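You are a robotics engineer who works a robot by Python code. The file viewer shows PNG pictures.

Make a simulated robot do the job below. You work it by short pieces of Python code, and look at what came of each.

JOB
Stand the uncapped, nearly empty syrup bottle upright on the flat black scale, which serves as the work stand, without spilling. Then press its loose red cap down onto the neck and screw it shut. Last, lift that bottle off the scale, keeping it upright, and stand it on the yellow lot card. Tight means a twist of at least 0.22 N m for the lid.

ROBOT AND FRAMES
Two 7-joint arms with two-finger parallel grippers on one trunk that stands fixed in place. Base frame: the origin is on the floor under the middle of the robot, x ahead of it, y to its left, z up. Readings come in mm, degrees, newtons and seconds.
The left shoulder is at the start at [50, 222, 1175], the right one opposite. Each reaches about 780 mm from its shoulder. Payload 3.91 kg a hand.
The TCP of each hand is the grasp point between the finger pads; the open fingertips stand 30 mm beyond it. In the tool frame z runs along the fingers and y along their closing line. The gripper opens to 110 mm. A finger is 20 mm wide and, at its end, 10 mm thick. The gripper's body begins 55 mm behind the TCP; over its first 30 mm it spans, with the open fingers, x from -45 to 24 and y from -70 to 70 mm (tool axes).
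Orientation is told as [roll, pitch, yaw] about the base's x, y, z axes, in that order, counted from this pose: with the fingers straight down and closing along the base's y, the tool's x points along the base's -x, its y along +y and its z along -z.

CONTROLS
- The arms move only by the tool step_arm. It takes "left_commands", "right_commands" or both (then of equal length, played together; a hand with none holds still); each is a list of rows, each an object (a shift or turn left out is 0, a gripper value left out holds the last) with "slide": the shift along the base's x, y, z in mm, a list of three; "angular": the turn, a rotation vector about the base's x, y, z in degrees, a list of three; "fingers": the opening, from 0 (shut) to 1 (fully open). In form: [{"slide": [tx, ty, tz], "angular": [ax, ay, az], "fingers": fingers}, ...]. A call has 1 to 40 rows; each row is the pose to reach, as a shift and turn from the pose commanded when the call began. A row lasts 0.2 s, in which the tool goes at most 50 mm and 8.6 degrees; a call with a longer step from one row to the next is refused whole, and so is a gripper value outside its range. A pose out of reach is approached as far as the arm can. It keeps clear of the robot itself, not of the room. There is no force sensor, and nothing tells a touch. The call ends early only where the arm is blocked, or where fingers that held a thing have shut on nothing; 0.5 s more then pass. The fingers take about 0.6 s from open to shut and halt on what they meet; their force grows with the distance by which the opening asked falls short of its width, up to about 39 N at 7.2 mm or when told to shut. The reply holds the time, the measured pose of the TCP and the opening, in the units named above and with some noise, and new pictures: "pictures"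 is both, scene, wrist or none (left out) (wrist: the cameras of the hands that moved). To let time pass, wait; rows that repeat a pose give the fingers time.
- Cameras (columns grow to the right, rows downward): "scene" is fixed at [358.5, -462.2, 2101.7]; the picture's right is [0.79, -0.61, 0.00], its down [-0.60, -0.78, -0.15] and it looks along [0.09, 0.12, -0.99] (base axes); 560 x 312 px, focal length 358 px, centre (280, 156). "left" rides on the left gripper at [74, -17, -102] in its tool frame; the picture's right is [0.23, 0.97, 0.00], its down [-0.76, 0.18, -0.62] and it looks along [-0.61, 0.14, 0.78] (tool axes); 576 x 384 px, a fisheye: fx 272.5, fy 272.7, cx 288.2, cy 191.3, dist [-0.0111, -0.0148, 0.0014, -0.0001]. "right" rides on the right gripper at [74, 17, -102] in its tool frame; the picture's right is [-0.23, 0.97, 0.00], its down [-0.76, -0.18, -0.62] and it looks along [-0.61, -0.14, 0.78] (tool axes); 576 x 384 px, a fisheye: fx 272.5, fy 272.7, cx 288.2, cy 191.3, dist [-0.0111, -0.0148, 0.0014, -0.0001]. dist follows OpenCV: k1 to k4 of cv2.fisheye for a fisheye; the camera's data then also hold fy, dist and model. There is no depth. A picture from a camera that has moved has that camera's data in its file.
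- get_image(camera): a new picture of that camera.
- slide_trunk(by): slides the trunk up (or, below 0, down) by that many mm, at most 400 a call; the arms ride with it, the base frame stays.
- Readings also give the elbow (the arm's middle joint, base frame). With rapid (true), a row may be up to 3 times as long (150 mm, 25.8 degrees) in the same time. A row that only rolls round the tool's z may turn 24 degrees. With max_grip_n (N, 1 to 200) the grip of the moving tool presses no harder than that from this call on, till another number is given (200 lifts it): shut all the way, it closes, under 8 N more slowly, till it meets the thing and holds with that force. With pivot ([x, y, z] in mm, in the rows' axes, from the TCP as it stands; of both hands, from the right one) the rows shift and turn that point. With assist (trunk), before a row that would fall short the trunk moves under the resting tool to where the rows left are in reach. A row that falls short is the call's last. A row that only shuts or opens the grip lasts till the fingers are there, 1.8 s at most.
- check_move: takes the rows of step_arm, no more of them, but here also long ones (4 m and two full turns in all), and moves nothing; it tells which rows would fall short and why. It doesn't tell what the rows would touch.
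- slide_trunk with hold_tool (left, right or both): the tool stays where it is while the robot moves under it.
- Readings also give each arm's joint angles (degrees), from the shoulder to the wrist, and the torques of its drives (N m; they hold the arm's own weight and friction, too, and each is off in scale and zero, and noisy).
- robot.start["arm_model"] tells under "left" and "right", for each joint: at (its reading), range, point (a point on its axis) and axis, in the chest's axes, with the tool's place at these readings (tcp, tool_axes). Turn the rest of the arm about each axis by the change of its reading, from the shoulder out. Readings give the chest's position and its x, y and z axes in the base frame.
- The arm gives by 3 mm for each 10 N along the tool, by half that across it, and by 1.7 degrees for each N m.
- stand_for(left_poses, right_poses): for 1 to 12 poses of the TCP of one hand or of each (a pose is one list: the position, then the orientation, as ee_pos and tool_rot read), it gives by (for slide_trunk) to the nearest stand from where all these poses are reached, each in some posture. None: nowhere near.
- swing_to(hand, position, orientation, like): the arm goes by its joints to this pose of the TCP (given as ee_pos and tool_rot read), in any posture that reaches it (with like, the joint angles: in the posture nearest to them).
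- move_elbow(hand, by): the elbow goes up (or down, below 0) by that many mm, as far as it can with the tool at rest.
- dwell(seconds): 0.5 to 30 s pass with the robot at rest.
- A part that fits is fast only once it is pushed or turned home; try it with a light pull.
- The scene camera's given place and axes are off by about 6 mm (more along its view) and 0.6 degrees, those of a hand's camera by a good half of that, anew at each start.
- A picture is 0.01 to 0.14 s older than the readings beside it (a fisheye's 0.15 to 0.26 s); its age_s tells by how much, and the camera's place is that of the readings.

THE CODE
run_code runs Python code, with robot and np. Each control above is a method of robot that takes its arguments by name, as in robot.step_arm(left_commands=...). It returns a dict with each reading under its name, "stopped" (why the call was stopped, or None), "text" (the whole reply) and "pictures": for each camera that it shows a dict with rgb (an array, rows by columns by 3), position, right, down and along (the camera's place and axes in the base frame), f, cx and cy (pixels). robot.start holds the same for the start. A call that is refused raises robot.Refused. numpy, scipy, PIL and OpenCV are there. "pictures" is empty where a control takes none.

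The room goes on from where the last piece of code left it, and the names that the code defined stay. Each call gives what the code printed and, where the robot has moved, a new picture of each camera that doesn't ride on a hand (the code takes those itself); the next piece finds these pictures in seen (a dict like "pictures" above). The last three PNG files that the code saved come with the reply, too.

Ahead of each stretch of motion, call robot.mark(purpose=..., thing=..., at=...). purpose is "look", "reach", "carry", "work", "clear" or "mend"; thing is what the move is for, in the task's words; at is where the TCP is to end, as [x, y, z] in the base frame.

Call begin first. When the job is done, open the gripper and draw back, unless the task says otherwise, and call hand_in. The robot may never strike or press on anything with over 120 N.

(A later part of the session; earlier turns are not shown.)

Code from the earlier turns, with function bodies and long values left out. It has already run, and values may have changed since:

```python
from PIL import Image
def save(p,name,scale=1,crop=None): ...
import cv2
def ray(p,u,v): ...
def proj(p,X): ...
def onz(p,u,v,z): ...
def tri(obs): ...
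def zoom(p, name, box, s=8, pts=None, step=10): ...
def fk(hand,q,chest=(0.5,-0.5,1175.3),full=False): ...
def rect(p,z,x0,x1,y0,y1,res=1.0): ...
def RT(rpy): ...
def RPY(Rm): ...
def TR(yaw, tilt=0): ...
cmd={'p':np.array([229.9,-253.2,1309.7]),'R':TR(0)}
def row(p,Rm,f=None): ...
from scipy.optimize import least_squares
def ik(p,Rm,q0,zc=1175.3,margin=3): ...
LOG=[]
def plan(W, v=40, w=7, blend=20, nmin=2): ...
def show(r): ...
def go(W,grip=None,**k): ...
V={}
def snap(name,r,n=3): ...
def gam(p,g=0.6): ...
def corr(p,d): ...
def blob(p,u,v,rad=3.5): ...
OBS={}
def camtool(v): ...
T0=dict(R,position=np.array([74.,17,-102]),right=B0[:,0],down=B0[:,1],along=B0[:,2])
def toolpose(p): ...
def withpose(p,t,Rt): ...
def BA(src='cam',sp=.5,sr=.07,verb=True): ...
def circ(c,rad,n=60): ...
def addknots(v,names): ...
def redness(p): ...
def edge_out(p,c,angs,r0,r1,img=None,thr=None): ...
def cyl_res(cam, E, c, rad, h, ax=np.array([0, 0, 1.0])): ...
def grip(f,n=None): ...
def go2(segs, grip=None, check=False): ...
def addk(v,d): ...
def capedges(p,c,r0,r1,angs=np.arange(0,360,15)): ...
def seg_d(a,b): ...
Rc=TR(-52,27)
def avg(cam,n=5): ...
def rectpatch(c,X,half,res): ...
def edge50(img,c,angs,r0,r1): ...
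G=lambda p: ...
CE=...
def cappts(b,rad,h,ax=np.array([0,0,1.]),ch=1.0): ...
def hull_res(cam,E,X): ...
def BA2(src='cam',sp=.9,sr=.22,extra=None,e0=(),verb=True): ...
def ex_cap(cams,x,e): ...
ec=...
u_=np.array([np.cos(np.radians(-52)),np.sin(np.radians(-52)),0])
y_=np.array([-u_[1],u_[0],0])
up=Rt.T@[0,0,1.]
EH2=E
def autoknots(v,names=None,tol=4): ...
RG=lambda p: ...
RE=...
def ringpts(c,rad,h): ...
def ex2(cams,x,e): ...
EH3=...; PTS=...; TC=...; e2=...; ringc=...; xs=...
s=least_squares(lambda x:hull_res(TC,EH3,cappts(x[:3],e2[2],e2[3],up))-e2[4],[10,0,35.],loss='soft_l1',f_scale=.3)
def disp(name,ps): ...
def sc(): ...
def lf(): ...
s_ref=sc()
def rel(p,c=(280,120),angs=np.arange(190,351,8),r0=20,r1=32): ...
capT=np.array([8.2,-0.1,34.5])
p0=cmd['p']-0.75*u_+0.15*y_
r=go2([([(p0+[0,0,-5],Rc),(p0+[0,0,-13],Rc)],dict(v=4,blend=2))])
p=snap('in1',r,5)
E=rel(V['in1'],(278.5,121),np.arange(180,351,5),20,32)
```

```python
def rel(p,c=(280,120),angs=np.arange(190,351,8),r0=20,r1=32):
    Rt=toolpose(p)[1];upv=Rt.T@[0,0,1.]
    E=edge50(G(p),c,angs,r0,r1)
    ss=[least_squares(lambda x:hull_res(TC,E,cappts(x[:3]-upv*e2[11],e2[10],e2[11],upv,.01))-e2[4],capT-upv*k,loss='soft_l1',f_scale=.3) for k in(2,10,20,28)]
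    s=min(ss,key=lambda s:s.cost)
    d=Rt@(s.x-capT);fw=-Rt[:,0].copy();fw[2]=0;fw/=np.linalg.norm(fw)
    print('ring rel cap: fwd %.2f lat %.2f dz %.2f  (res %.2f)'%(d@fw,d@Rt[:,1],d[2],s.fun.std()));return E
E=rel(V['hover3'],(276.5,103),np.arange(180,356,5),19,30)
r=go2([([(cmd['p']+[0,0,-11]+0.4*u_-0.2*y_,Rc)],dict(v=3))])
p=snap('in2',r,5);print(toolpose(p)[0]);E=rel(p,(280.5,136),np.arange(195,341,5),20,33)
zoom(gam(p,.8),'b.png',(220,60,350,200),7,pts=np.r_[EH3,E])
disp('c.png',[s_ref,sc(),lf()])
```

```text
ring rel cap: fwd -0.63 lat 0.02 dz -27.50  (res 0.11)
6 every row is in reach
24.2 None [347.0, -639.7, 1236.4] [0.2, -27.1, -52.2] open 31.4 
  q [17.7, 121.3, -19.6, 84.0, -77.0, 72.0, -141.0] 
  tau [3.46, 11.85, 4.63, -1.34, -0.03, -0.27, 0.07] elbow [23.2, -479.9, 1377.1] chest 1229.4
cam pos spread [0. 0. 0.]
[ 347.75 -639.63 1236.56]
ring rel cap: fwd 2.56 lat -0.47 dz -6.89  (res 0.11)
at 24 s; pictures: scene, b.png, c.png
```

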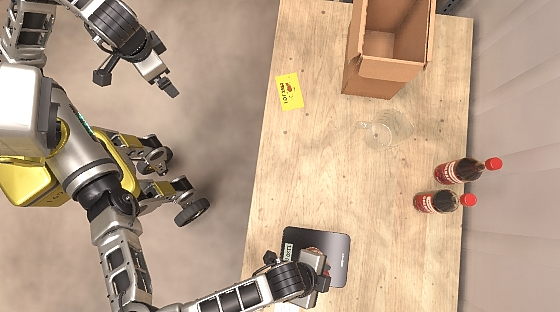

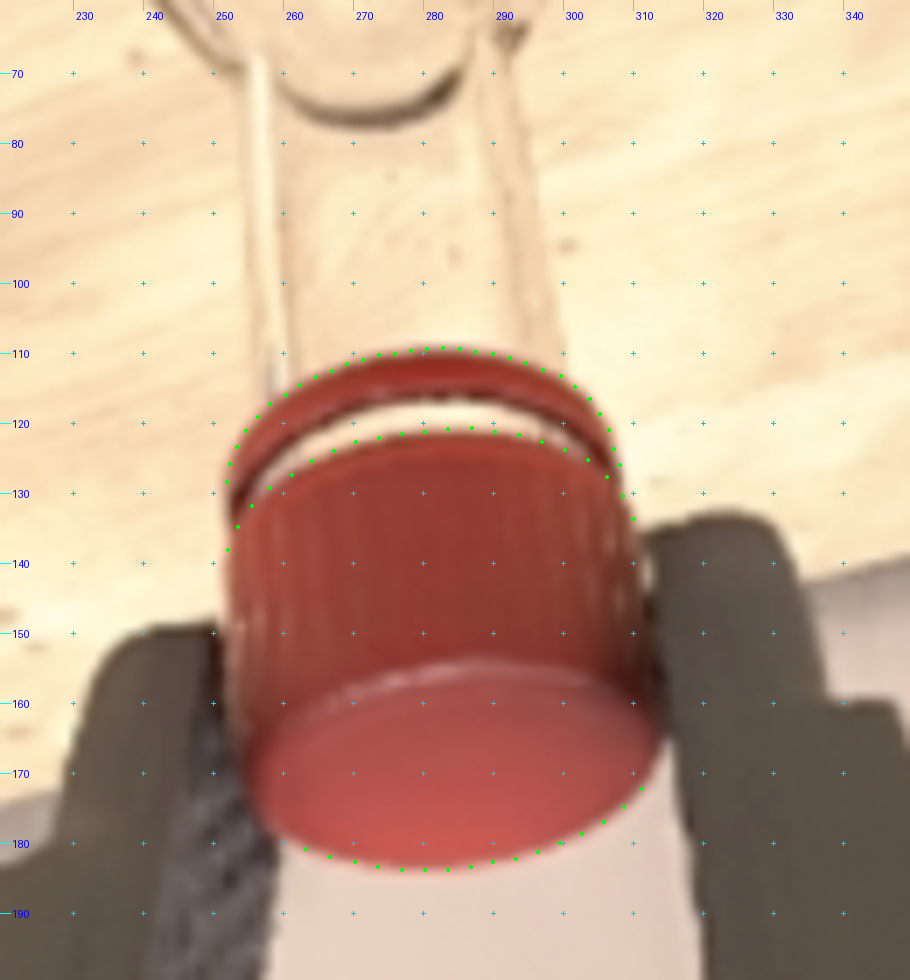

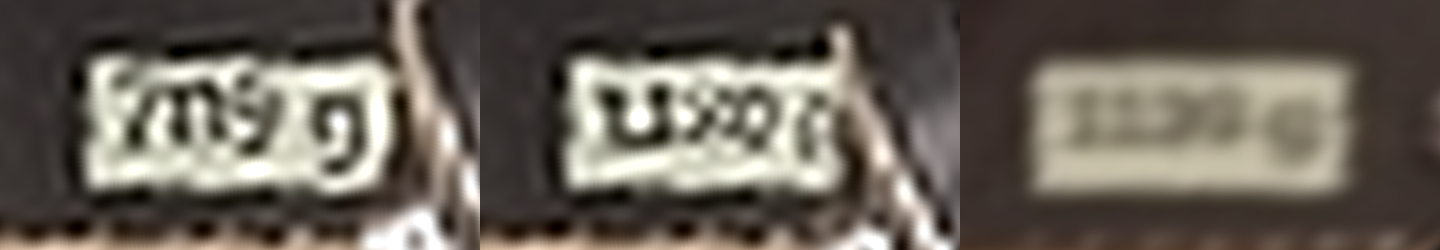

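```python
print(cmd['p'])
axis=cmd['p']+9.0*u_
def uv_(yaw):return np.array([np.cos(np.radians(yaw)),np.sin(np.radians(yaw)),0])
def prof(n):
    t=np.arange(n)+.5;vel=np.minimum(1,np.minimum(t,n-t)/1.5);return np.cumsum(vel)/vel.sum()
def run(poses,grip=None):
    rows=[row(*w) for w in poses]
    t=robot.check_move(right_commands=rows)['text'];print(len(rows),t)
    if 'every row' not in t:return None
    r=robot.step_arm(right_commands=rows,**({} if grip is None else {'max_grip_n':grip}))
    cmd['p'],cmd['R']=np.array(poses[-1][0],float),poses[-1][1]
    if len(poses[-1])>2:cmd['f']=poses[-1][2]
    LOG.append(r);show(r)
    if r['stopped']:print(r['text'])
    return r
poses=[(axis-9.0*uv_(-52-75*s)+[0,0,-min(1,4*s)*1.0-0.6*s],TR(-52-75*s,27)) for s in prof(11)]
robot.mark(purpose='work',thing='red cap: press down and screw shut',at=poses[-1][0].round().tolist())
l_before=lf()
r=run(poses,grip=35)
if r:
    p=snap('tw1',r,5);print(toolpose(p)[0]);save(p,'a.png',2);E=rel(p,(280.5,136),np.arange(195,341,5),20,33)
    zoom(gam(p,.8),'b.png',(220,60,350,200),7,pts=np.r_[EH3,E])
    l=lf();disp('c.png',[sc(),l])
    im=np.hstack([cv2.resize(q['rgb'][0:90,10:110],(480,432),interpolation=cv2.INTER_CUBIC) for q in(l_before,l)])
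    Image.fromarray(np.vstack([np.array(Image.open('c.png')),im])).save('c.png')
```

```text
[ 348.75 -640.75 1235.  ]
11 every row is in reach
26.7 None [357.8, -639.3, 1235.3] [0.2, -27.2, -126.7] open 31.4 
  q [-24.9, 134.9, -5.8, 58.5, -63.5, 90.9, -78.1] 
  tau [6.54, 10.0, 3.11, -3.17, 0.09, -0.19, 0.09] elbow [154.8, -433.9, 1410.3] chest 1229.1
cam pos spread [0. 0. 0.]
[ 358.76 -641.31 1236.68]
ring rel cap: fwd 1.79 lat -0.40 dz -5.22  (res 0.15)
at 27 s; pictures: scene, a.png, b.png, c.png
```

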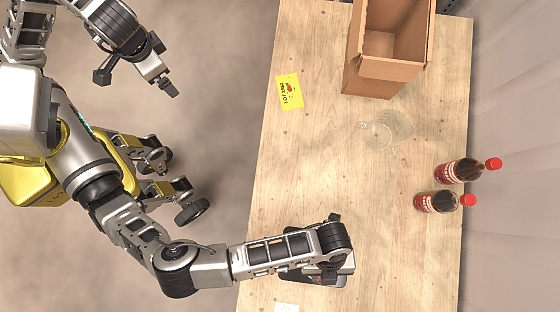

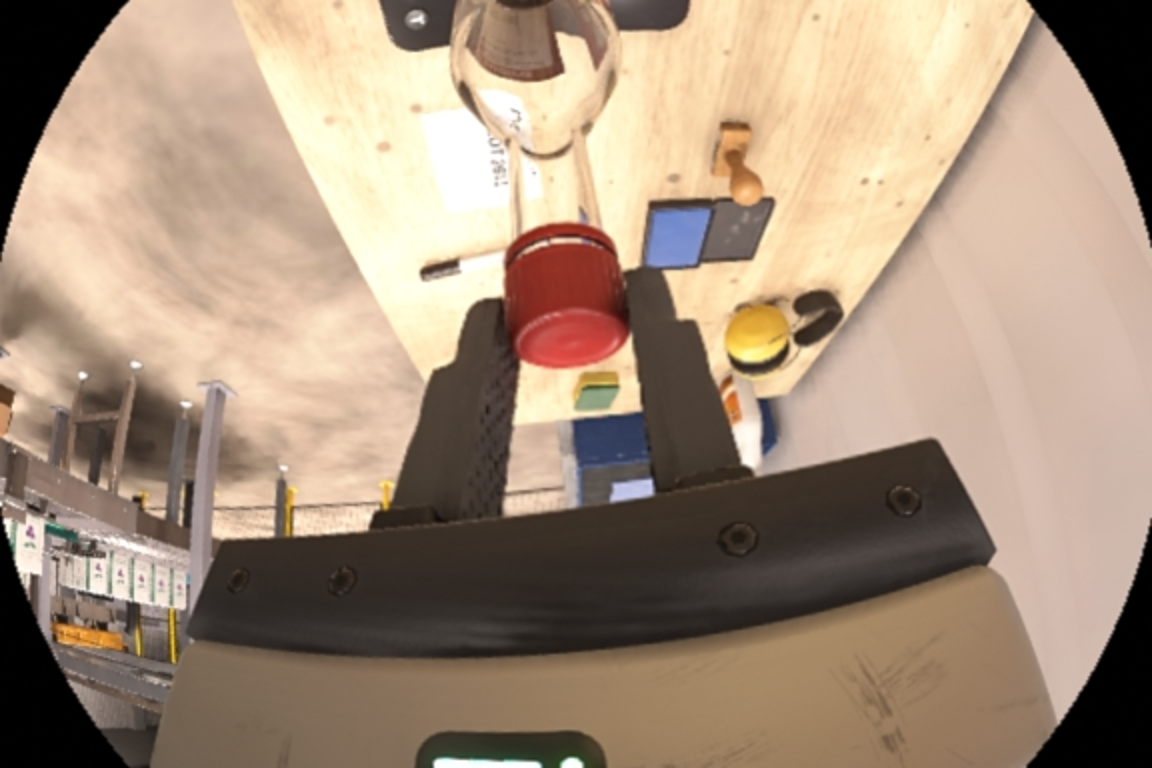

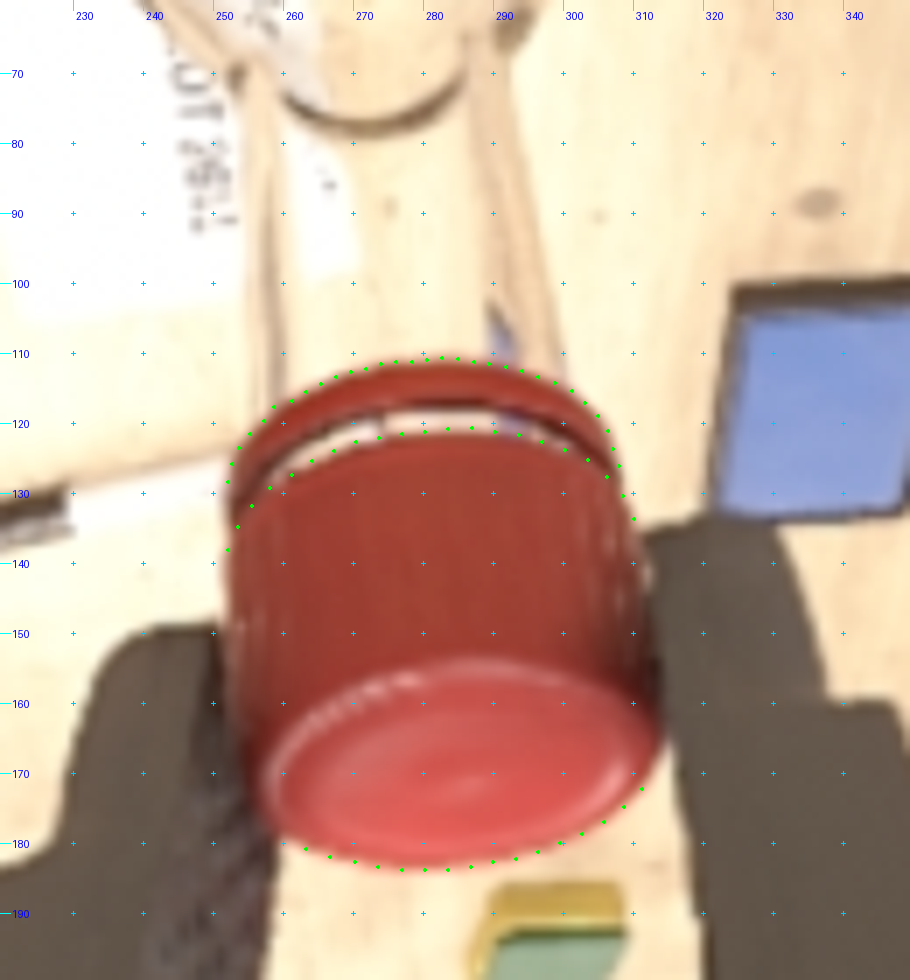

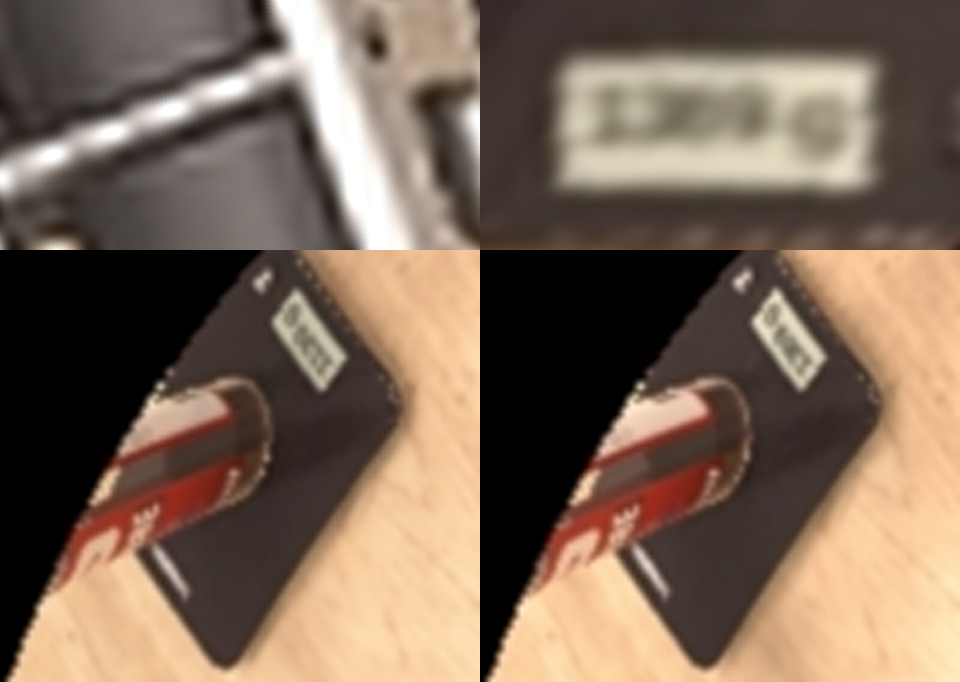

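```python
ax2=np.array([353.3,-647.6,1232.5])
robot.mark(purpose='reach',thing='red cap: upright grip for screwing',at=ax2.round().tolist())
pA=cmd['p'].copy();RA=cmd['R']
poses=[(pA+[0,0,1.5],RA,0.46),(pA+[0,0,2.5],RA,0.46)]
for s in prof(12):
    yw=-127+72*s
    c=axis*(1-s)+ax2*s;c[2]=(pA[2]+2.5)*(1-s)+ax2[2]*s
    poses.append((c-9*(1-s)*uv_(yw),TR(yw,27*(1-s)),0.46))
r=run(poses)
if r:
    p=snap('pre3',r,5);print(toolpose(p)[0]);save(p,'a.png',2);print([l for l in r['text'].split('\n') if 'allow' in l])
    zoom(gam(p,.8),'b.png',(220,90,350,210),7,pts=proj(TC,cappts(np.array([0,0,30.5]),e2[2],e2[3],np.array([0,0,-1.]))[::2]))
```

```text
14 every row is in reach
29.9 None [352.7, -647.1, 1231.4] [0.2, 0.3, -55.0] open 50.5 
  q [-22.6, 121.5, 7.6, 44.7, -57.1, 98.8, -159.3] 
  tau [6.75, 13.72, 4.15, -2.58, 0.11, 0.0, -0.02] elbow [129.4, -473.0, 1367.7] chest 1229.1
cam pos spread [0. 0. 0.]
[ 353.07 -647.31 1230.71]
["right joints allow a turn about the tool's z of: [350.0, -10.0]"]
at 30 s; pictures: scene, a.png, b.png
```

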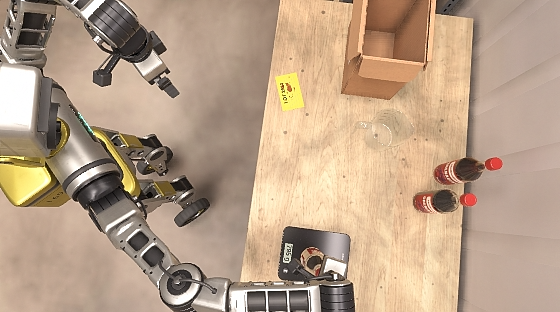

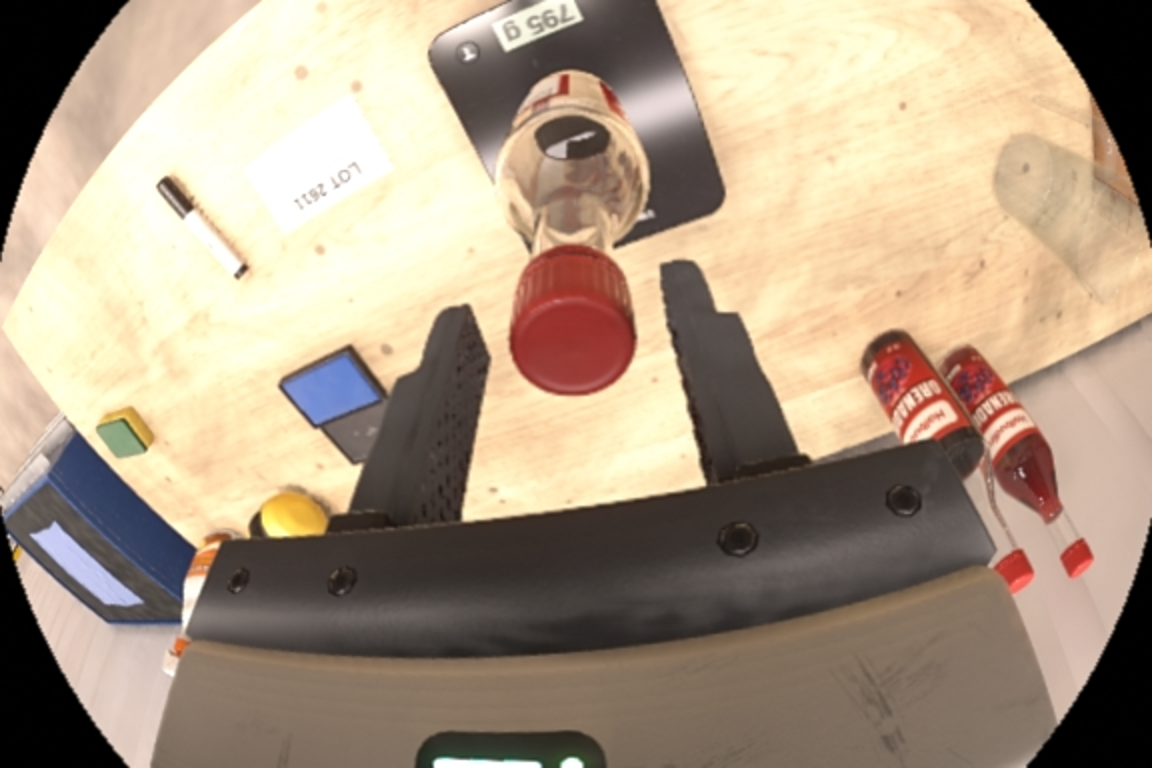

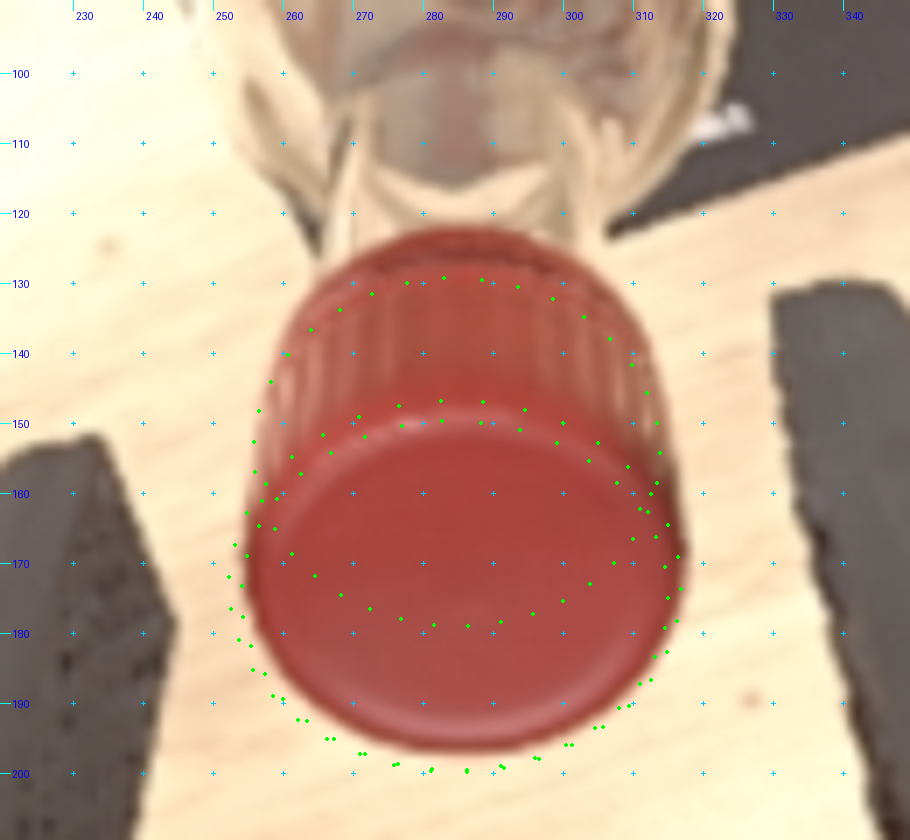

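```python
KN=[n for n in PTS if n.startswith('T_k')]
def locate(v,verb=False):
    p=V[v];c=corr(p,xs[12:18]);X=[];U=[]
    for n in KN:
        uv=proj(c,PTS[n])[0]
        if not(12<uv[0]<560 and 10<uv[1]<260):continue
        pa=p['rgb'][int(uv[1])-7:int(uv[1])+8,int(uv[0])-7:int(uv[0])+8,1]
        if pa.min()<110:continue
        b=blob(p,*uv,rad=4.5)
        if np.hypot(*(uv-b))<3.5:X.append(PTS[n]);U.append(b)
    s=least_squares(lambda d:np.r_[(proj(corr(p,xs[12:18]+d),np.array(X))-U).ravel()/.3,d/[.9,.9,.9,.22,.22,.22]],np.zeros(6),loss='cauchy',f_scale=2)
    if verb:print(len(X),s.x,np.round(s.fun[:-6]*.3,1))
    return corr(p,xs[12:18]+s.x),toolpose(corr(p,s.x))
c3,(t,Rt)=locate('pre3',True);upv=Rt.T@[0,0,1.];print(t,RPY(Rt))
Ea=edge50(G(V['pre3']),(285.5,168),np.arange(-35,216,6),26,40);Eb=edge50(G(V['pre3']),(285.5,148),np.arange(245,296,5),21,31)
s=least_squares(lambda x:np.r_[hull_res(TC,Ea,cappts(x[:3],e2[2],e2[3],upv)),hull_res(TC,Eb,cappts(x[:3]-upv*(x[3]+e2[11]),e2[10],e2[11],upv,.01))]-e2[4],[0,0,31.,3],loss='soft_l1',f_scale=.3)
print('cap base in tool',s.x,s.fun.std(),'world',t+Rt@s.x[:3],'old axis in tool',Rt.T@(ringc+[0,0,4]-t))
s=least_squares(lambda x:hull_res(c3,Eb,ringpts(np.r_[x,ringc[2]],e2[10],e2[11]))-e2[4],ringc[:2]);print('ring now',s.x,ringc)
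```

```text
10 [-0.03  0.17  1.09 -0.42  0.03  0.33] [-0.1 -0.  -0.   0.   0.1  0.   0.  -0.1  0.   0.   0.1  0.1 -0.2  0.1  0.1 -0.2 -0.1  0.   0.   0. ]
[ 353.69 -648.73 1230.52] [  0.18  -0.25 -55.25]
cap base in tool [ 0.66  0.8  31.32  4.11] 0.38623110205467975 world [ 354.13 -647.78 1199.19] old axis in tool [ 0.44 -0.08 30.9 ]
ring now [ 353.88 -647.61] [ 353.52 -648.47 1195.61]
at 30 s; pictures: none, as the robot has not moved
```

```python
pc=cmd['p']+[0.15,0.6,0]
robot.mark(purpose='work',thing='red cap: press down and screw shut',at=(pc-[0,0,10]).round().tolist())
Ru=TR(-55)
r=run([(pc,Ru,0.0),(pc,Ru,0.0),(pc,Ru,0.0),(pc-[0,0,.5],Ru,0.0),(pc-[0,0,2.5],Ru,0.0),(pc-[0,0,5],Ru,0.0),(pc-[0,0,7],Ru,0.0)],grip=200)
p=snap('press1',r,3);print(toolpose(p)[0]);save(p,'a.png',2)
l_ref=lf();disp('c.png',[locate('press1')[0],sc(),l_ref])
```

```text
7 every row is in reach
31.8 None [353.1, -643.8, 1231.8] [0.0, -0.3, -54.9] open 31.2 
  q [-21.3, 121.2, 7.2, 46.3, -57.8, 98.0, -158.4] 
  tau [3.79, 8.22, 1.73, 0.12, 0.36, 0.06, 0.05] elbow [123.5, -473.8, 1367.8] chest 1229.6
cam pos spread [0. 0. 0.]
[ 353.01 -645.14 1230.68]
at 32 s; pictures: scene, a.png, c.png
```

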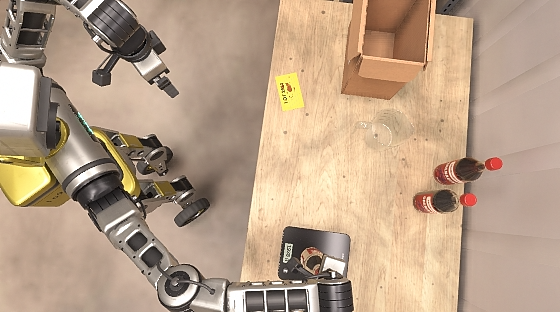

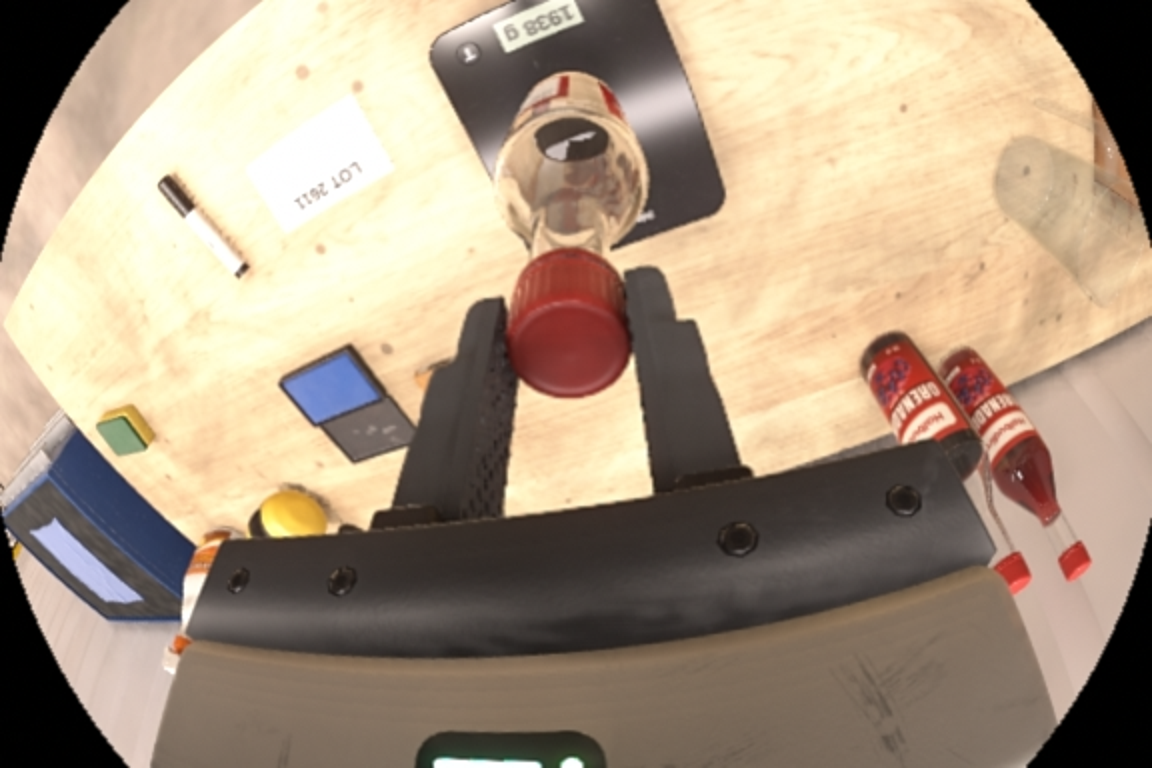

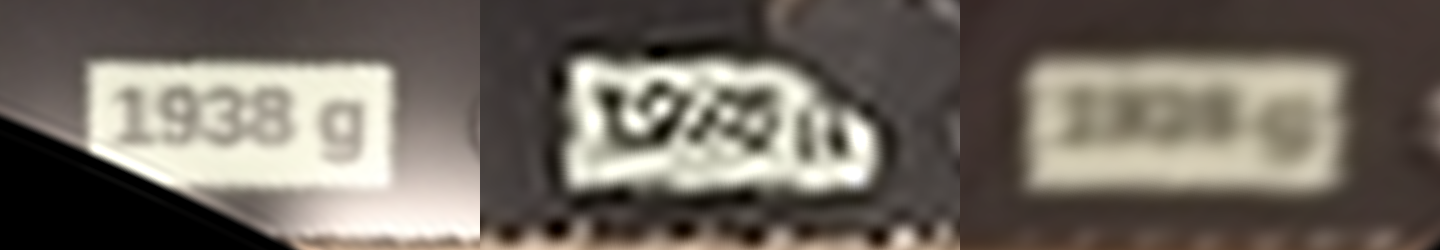

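```python
c,(t,Rt)=locate('press1',True);print(t,RPY(Rt))
def capin(v):
    c,(t,Rt)=locate(v);upv=Rt.T@[0,0,1.]
    Ea=edge50(G(V[v]),(284,168),np.arange(45,136,5),26,40);Eb=edge50(G(V[v]),(284,150),np.arange(245,296,5),19,31)
    s=least_squares(lambda x:np.r_[hull_res(TC,Ea,cappts(x[:3],e2[2],e2[3],upv))-e2[4],(x[0])/1.,x[1]/.3],[0,0,31.],loss='soft_l1',f_scale=.3)
    print(v,'tool',t,RPY(Rt),'cap in tool',s.x,'far edge v %.2f ring edge v %.2f'%(Ea[:,1].max(),Eb[:,1].min()))
capin('pre3');capin('press1')
def unwrap(l,c=(353.7,-648),rad=36.3):
    th=np.radians(np.arange(30,170,.25));zz=np.arange(1000,915,-.5);A,Z=np.meshgrid(th,zz)
    uv=proj(l,np.stack([c[0]+rad*np.cos(A.ravel()),c[1]+rad*np.sin(A.ravel()),Z.ravel()],1)).astype(np.float32)
    return cv2.remap(l['rgb'],uv[:,0].reshape(A.shape),uv[:,1].reshape(A.shape),cv2.INTER_CUBIC)
def botrot(l0,l1):
    a=unwrap(l0)[50:150,180:380].astype(np.float32);b=unwrap(l1)[50:150].astype(np.float32)
    m=cv2.matchTemplate(b,a,cv2.TM_CCOEFF_NORMED)[0];return (int(m.argmax())-180)*.25,round(float(m.max()),2)
print(botrot(l_before,l_ref))
Image.fromarray(np.vstack([unwrap(l_before),unwrap(l_ref)])).save('b.png')
p=snap('press1b',r,1);disp('c.png',[locate('press1b')[0]])
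print([x['right_joint torques'][6] for x in LOG])
```

```text
9 [-0.26  0.32  0.73 -0.09 -0.02 -0.06] [-0.   0.1 -0.1  0.1 -0.   0.1  0.  -0.1  0.   0.1  0.1  0.1 -0.3  0.   0.2 -0.3  0.1 -0.1]
[ 353.04 -646.06 1230.42] [ -0.05  -0.52 -55.04]
pre3 tool [ 353.69 -648.73 1230.52] [  0.18  -0.25 -55.25] cap in tool [-0.55  0.27 32.76] far edge v 197.45 ring edge v 121.41
press1 tool [ 353.04 -646.06 1230.42] [ -0.05  -0.52 -55.04] cap in tool [ 0.15 -0.11 31.12] far edge v 198.75 ring edge v 122.71
(-1.75, 1.0)
cam pos spread [0. 0. 0.]
[0.03, 0.05, 0.03, -0.05, 0.03, -0.02, 0.05, 0.04, 0.0, -0.03, 0.02, 0.02, 0.07, 0.09, -0.02, 0.05]
at 32 s; pictures: b.png, c.png
```

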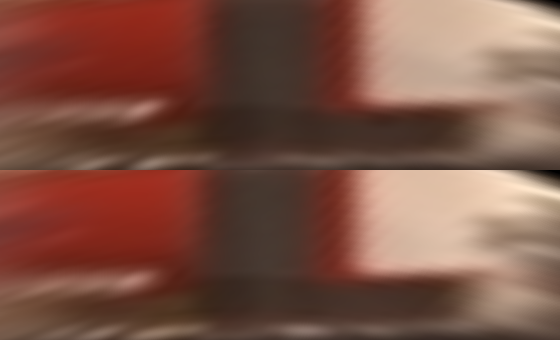

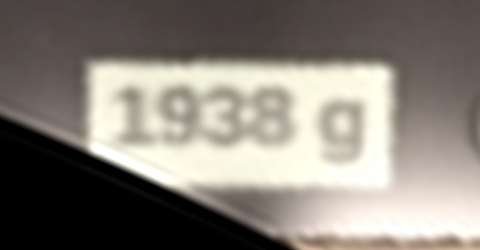

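```python
yaw=-55.;out=np.array([0.42,-0.91,0])
def turn(deg,extra=0.,shift=np.zeros(3),n=None):
    global yaw
    n=n or int(np.ceil(deg/15))+1;p0=cmd['p'].copy()
    poses=[(p0+min(1,(i+1)/3)*(shift-[0,0,extra])-[0,0,deg*s*3.8/360],TR(yaw-deg*s)) for i,s in enumerate(prof(n))]
    r=run(poses)
    if r:yaw-=deg
    return r
def look(name,r):
    p=snap(name,r,3);save(p,'a.png',2);l=lf();print('bottle rot',botrot(l_ref,l))
    try:c=locate(name,True)[0];capin(name)
    except Exception as e:print(e);c=corr(p,xs[12:18])
    disp('c.png',[c,sc(),l])
    im=np.hstack([cv2.resize(q['rgb'][0:90,0:150],(720,432),interpolation=cv2.INTER_CUBIC) for q in(l_ref,l)])
    Image.fromarray(np.vstack([np.array(Image.open('c.png')),im])).save('c.png')
r=turn(170,4,2.6*out)
if r:look('t1',r)
```

```text
13 every row is in reach
34.9 None [354.3, -645.9, 1230.1] [-0.1, 0.2, 135.0] open 31.2 
  q [-23.1, 129.8, -13.2, 45.4, -36.6, 91.4, 4.8] 
  tau [2.5, 5.9, 0.83, -0.02, 0.16, -0.76, 0.11] elbow [141.5, -454.3, 1394.9] chest 1229.5
cam pos spread [0. 0. 0.]
bottle rot (1.25, 0.98)
10 [ 0.57 -0.76 -0.19  0.01  0.   -0.03] [ 0.1 -0.2  0.1  0.2 -0.   0.1  0.  -0.   0.1  0.2 -0.  -0.1 -0.   0.1 -0.  -0.1 -0.2  0.1 -0.  -0.4]
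t1 tool [ 352.42 -647.39 1228.86] [ -0.14   0.2  135.09] cap in tool [ 0.32 -0.34 30.45] far edge v 208.25 ring edge v 124.82
at 35 s; pictures: scene, a.png, c.png
```

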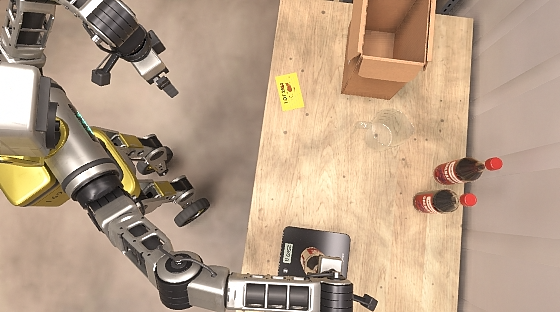

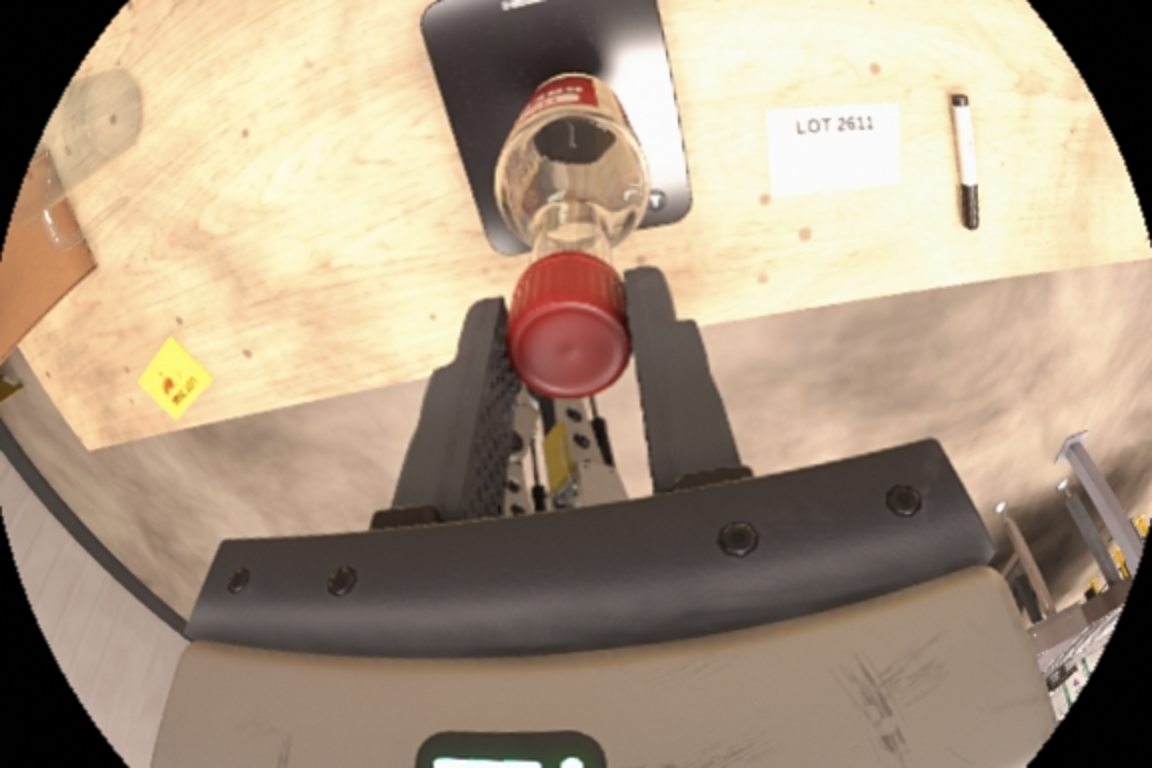

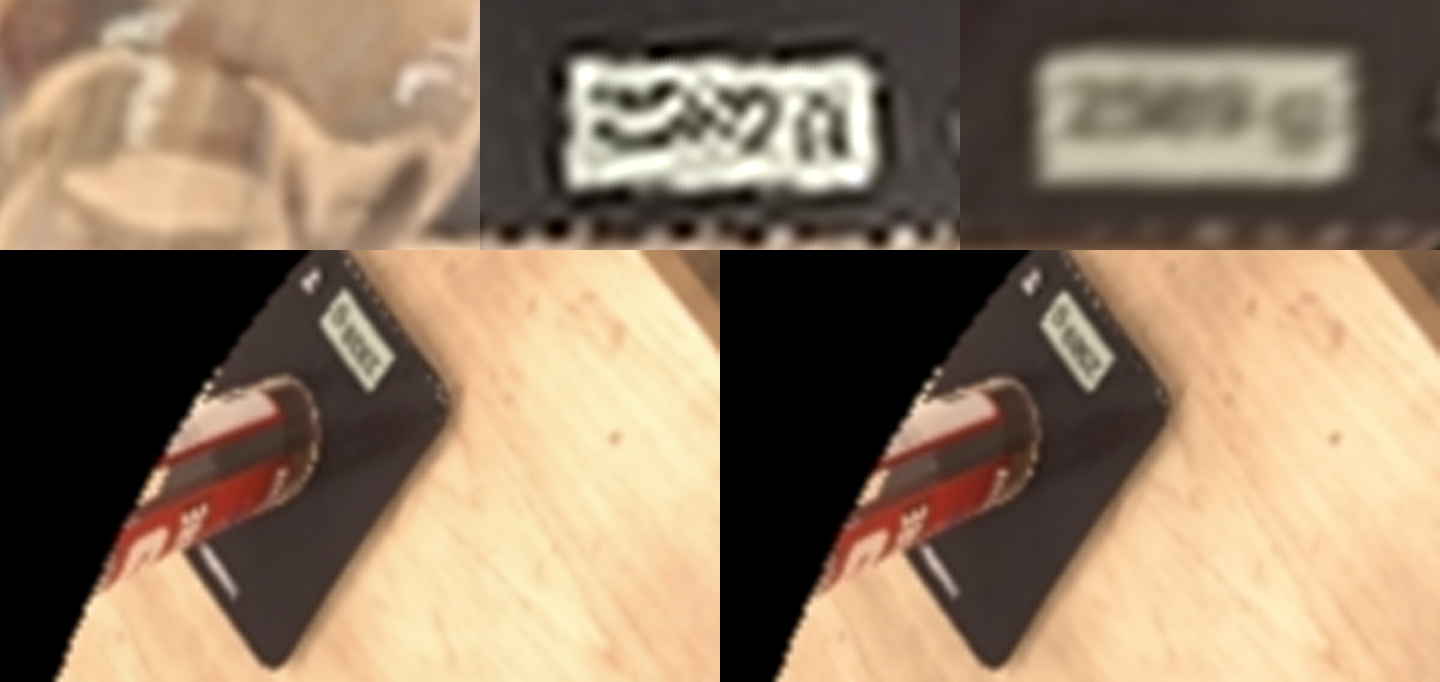

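```python
for i in range(5):
    r=turn(30,3 if i==0 else 0,(0.8*out+[0.5,0,0]) if i==0 else np.zeros(3),n=3)
    if not r or r['stopped']:break
    br=botrot(l_ref,corr(avg('left',1),xs[6:12]));print('  bottle',br)
    if r['right_joint torques'][6]>0.3 or abs(br[0])>5:break
look('t2',r)
```

```text
3 every row is in reach
35.9 None [355.5, -645.8, 1230.1] [-0.4, 0.3, 105.9] open 31.2 
  q [-24.6, 131.7, -17.0, 44.7, -31.7, 90.3, 32.3] 
  tau [1.4, 3.47, -0.46, 1.12, -0.02, -0.45, 0.34] elbow [147.6, -450.8, 1398.1] chest 1229.6
  bottle (-16.5, 0.96)
cam pos spread [0. 0. 0.]
bottle rot (-16.5, 0.96)
10 [ 0.01 -1.02  1.24  0.01  0.2  -0.62] [ 0.1 -0.   0.3  0.1  0.1  0.1  0.   0.  -0.   0.1 -0.2 -0.  -0.2 -0.1 -0.2 -0.1  0.1 -0.3  0.   0.1]
t2 tool [ 353.8  -647.86 1228.61] [ -0.56   0.35 106.43] cap in tool [-0.07  0.   31.06] far edge v 198.96 ring edge v 119.91
at 36 s; pictures: scene, a.png, c.png
```

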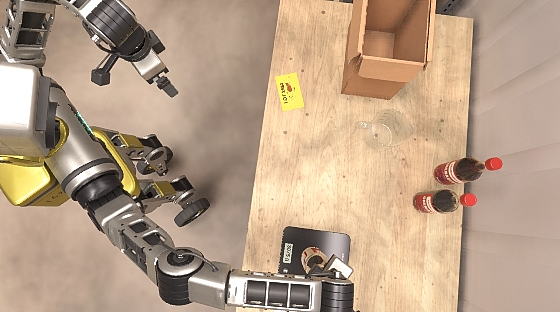

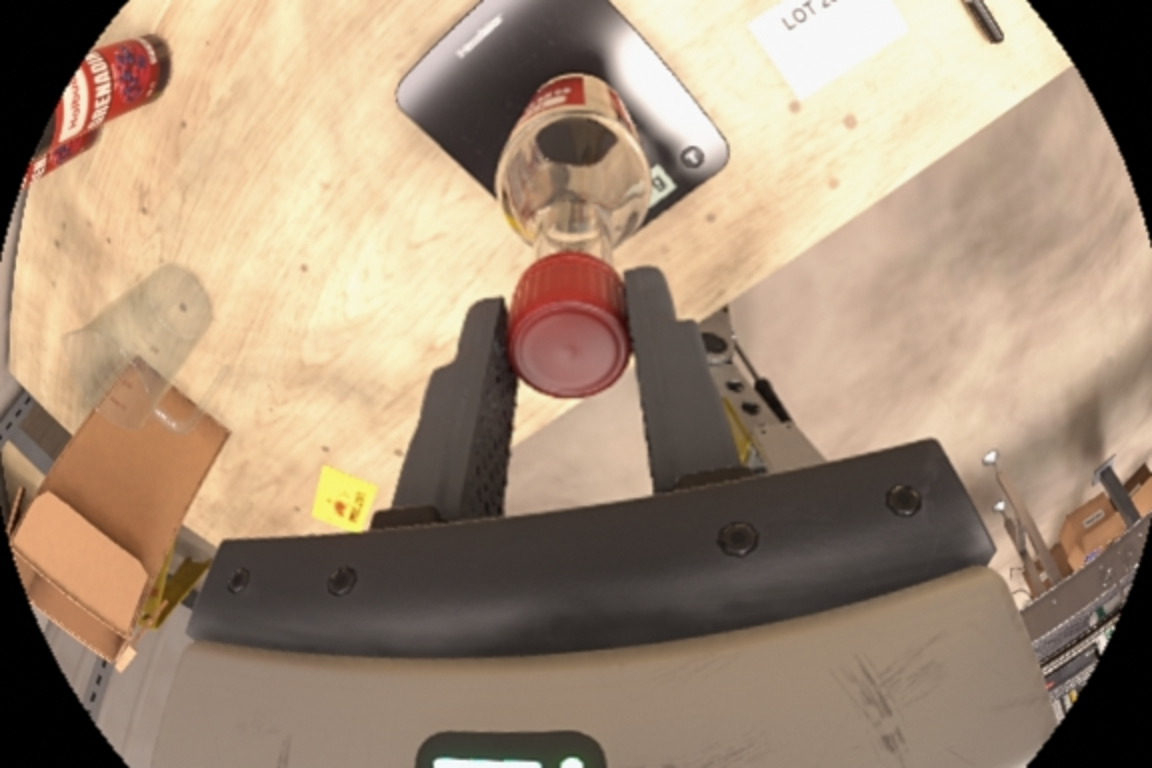

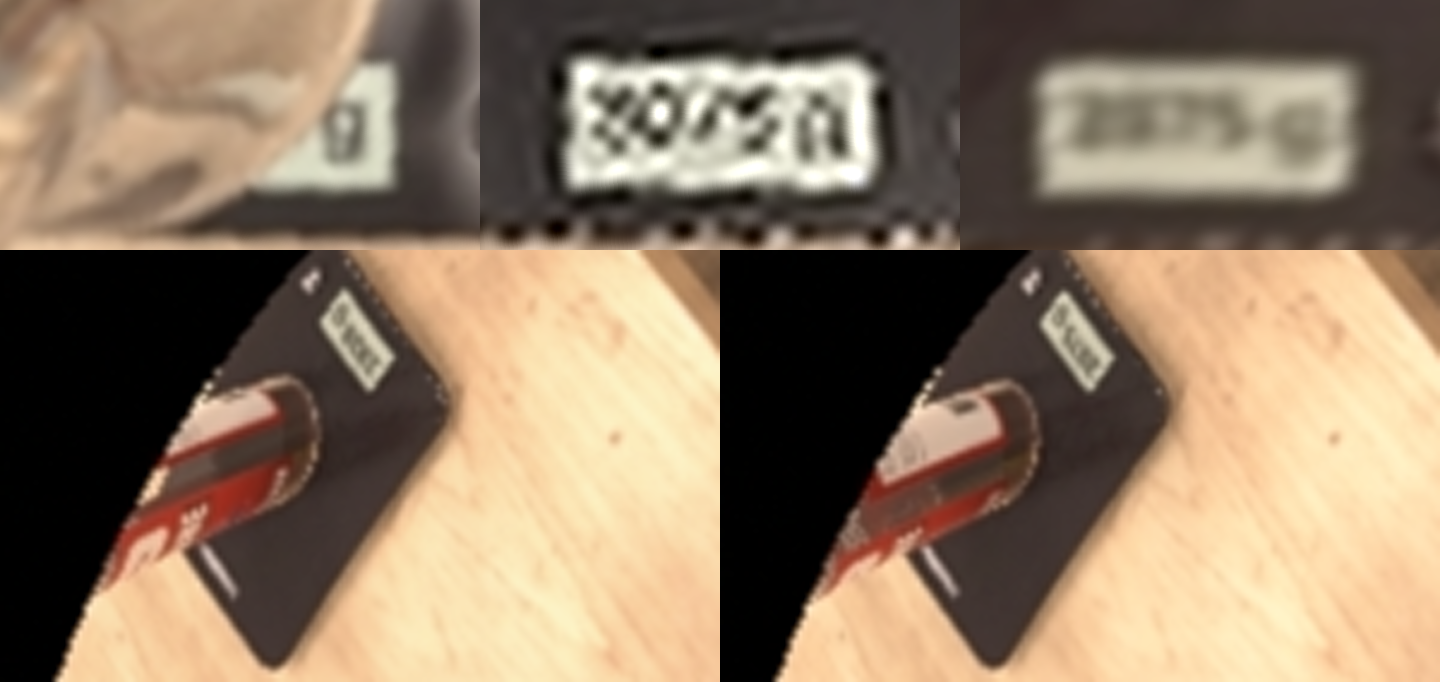

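```python
l2=lf();p0=cmd['p'].copy();d=2.0*out-[0,0,8]
poses=[(p0+d*.3,TR(yaw)),(p0+d*.7,TR(yaw)),(p0+d,TR(yaw-1)),(p0+d,TR(yaw-5)),(p0+d,TR(yaw-10)),(p0+d,TR(yaw-15)),(p0+d,TR(yaw-18))]
r=run(poses)
if r:
    yaw-=18;look('t3',r);print('since last',botrot(l2,lf()))
    ims=[cv2.resize(V[v]['rgb'][25:210,235:335],(500,925),interpolation=cv2.INTER_CUBIC) for v in('t1','t2','t3')]
    Image.fromarray(np.hstack(ims)).save('b.png')
```

```text
7 every row is in reach
37.7 None [357.2, -646.0, 1230.2] [-0.5, 0.6, 88.0] open 31.2 
  q [-25.6, 132.8, -19.4, 44.4, -28.7, 89.3, 49.0] 
  tau [-2.2, -1.77, -2.23, 4.92, -0.19, -0.65, 0.45] elbow [153.4, -444.4, 1399.5] chest 1229.5
cam pos spread [0. 0. 0.]
bottle rot (-29.5, 0.95)
8 [-0.11 -0.92  0.85  0.07  0.29 -0.61] [ 0.1  0.   0.1  0.   0.   0.1 -0.2 -0.1 -0.2 -0.1 -0.1  0.   0.1 -0.3  0.1  0.1]
t3 tool [ 354.73 -647.2  1228.34] [-0.68  0.73 88.61] cap in tool [ 0.02 -0.03 31.09] far edge v 198.81 ring edge v 122.81
since last (-12.75, 0.97)
at 38 s; pictures: scene, a.png, c.png, b.png
```

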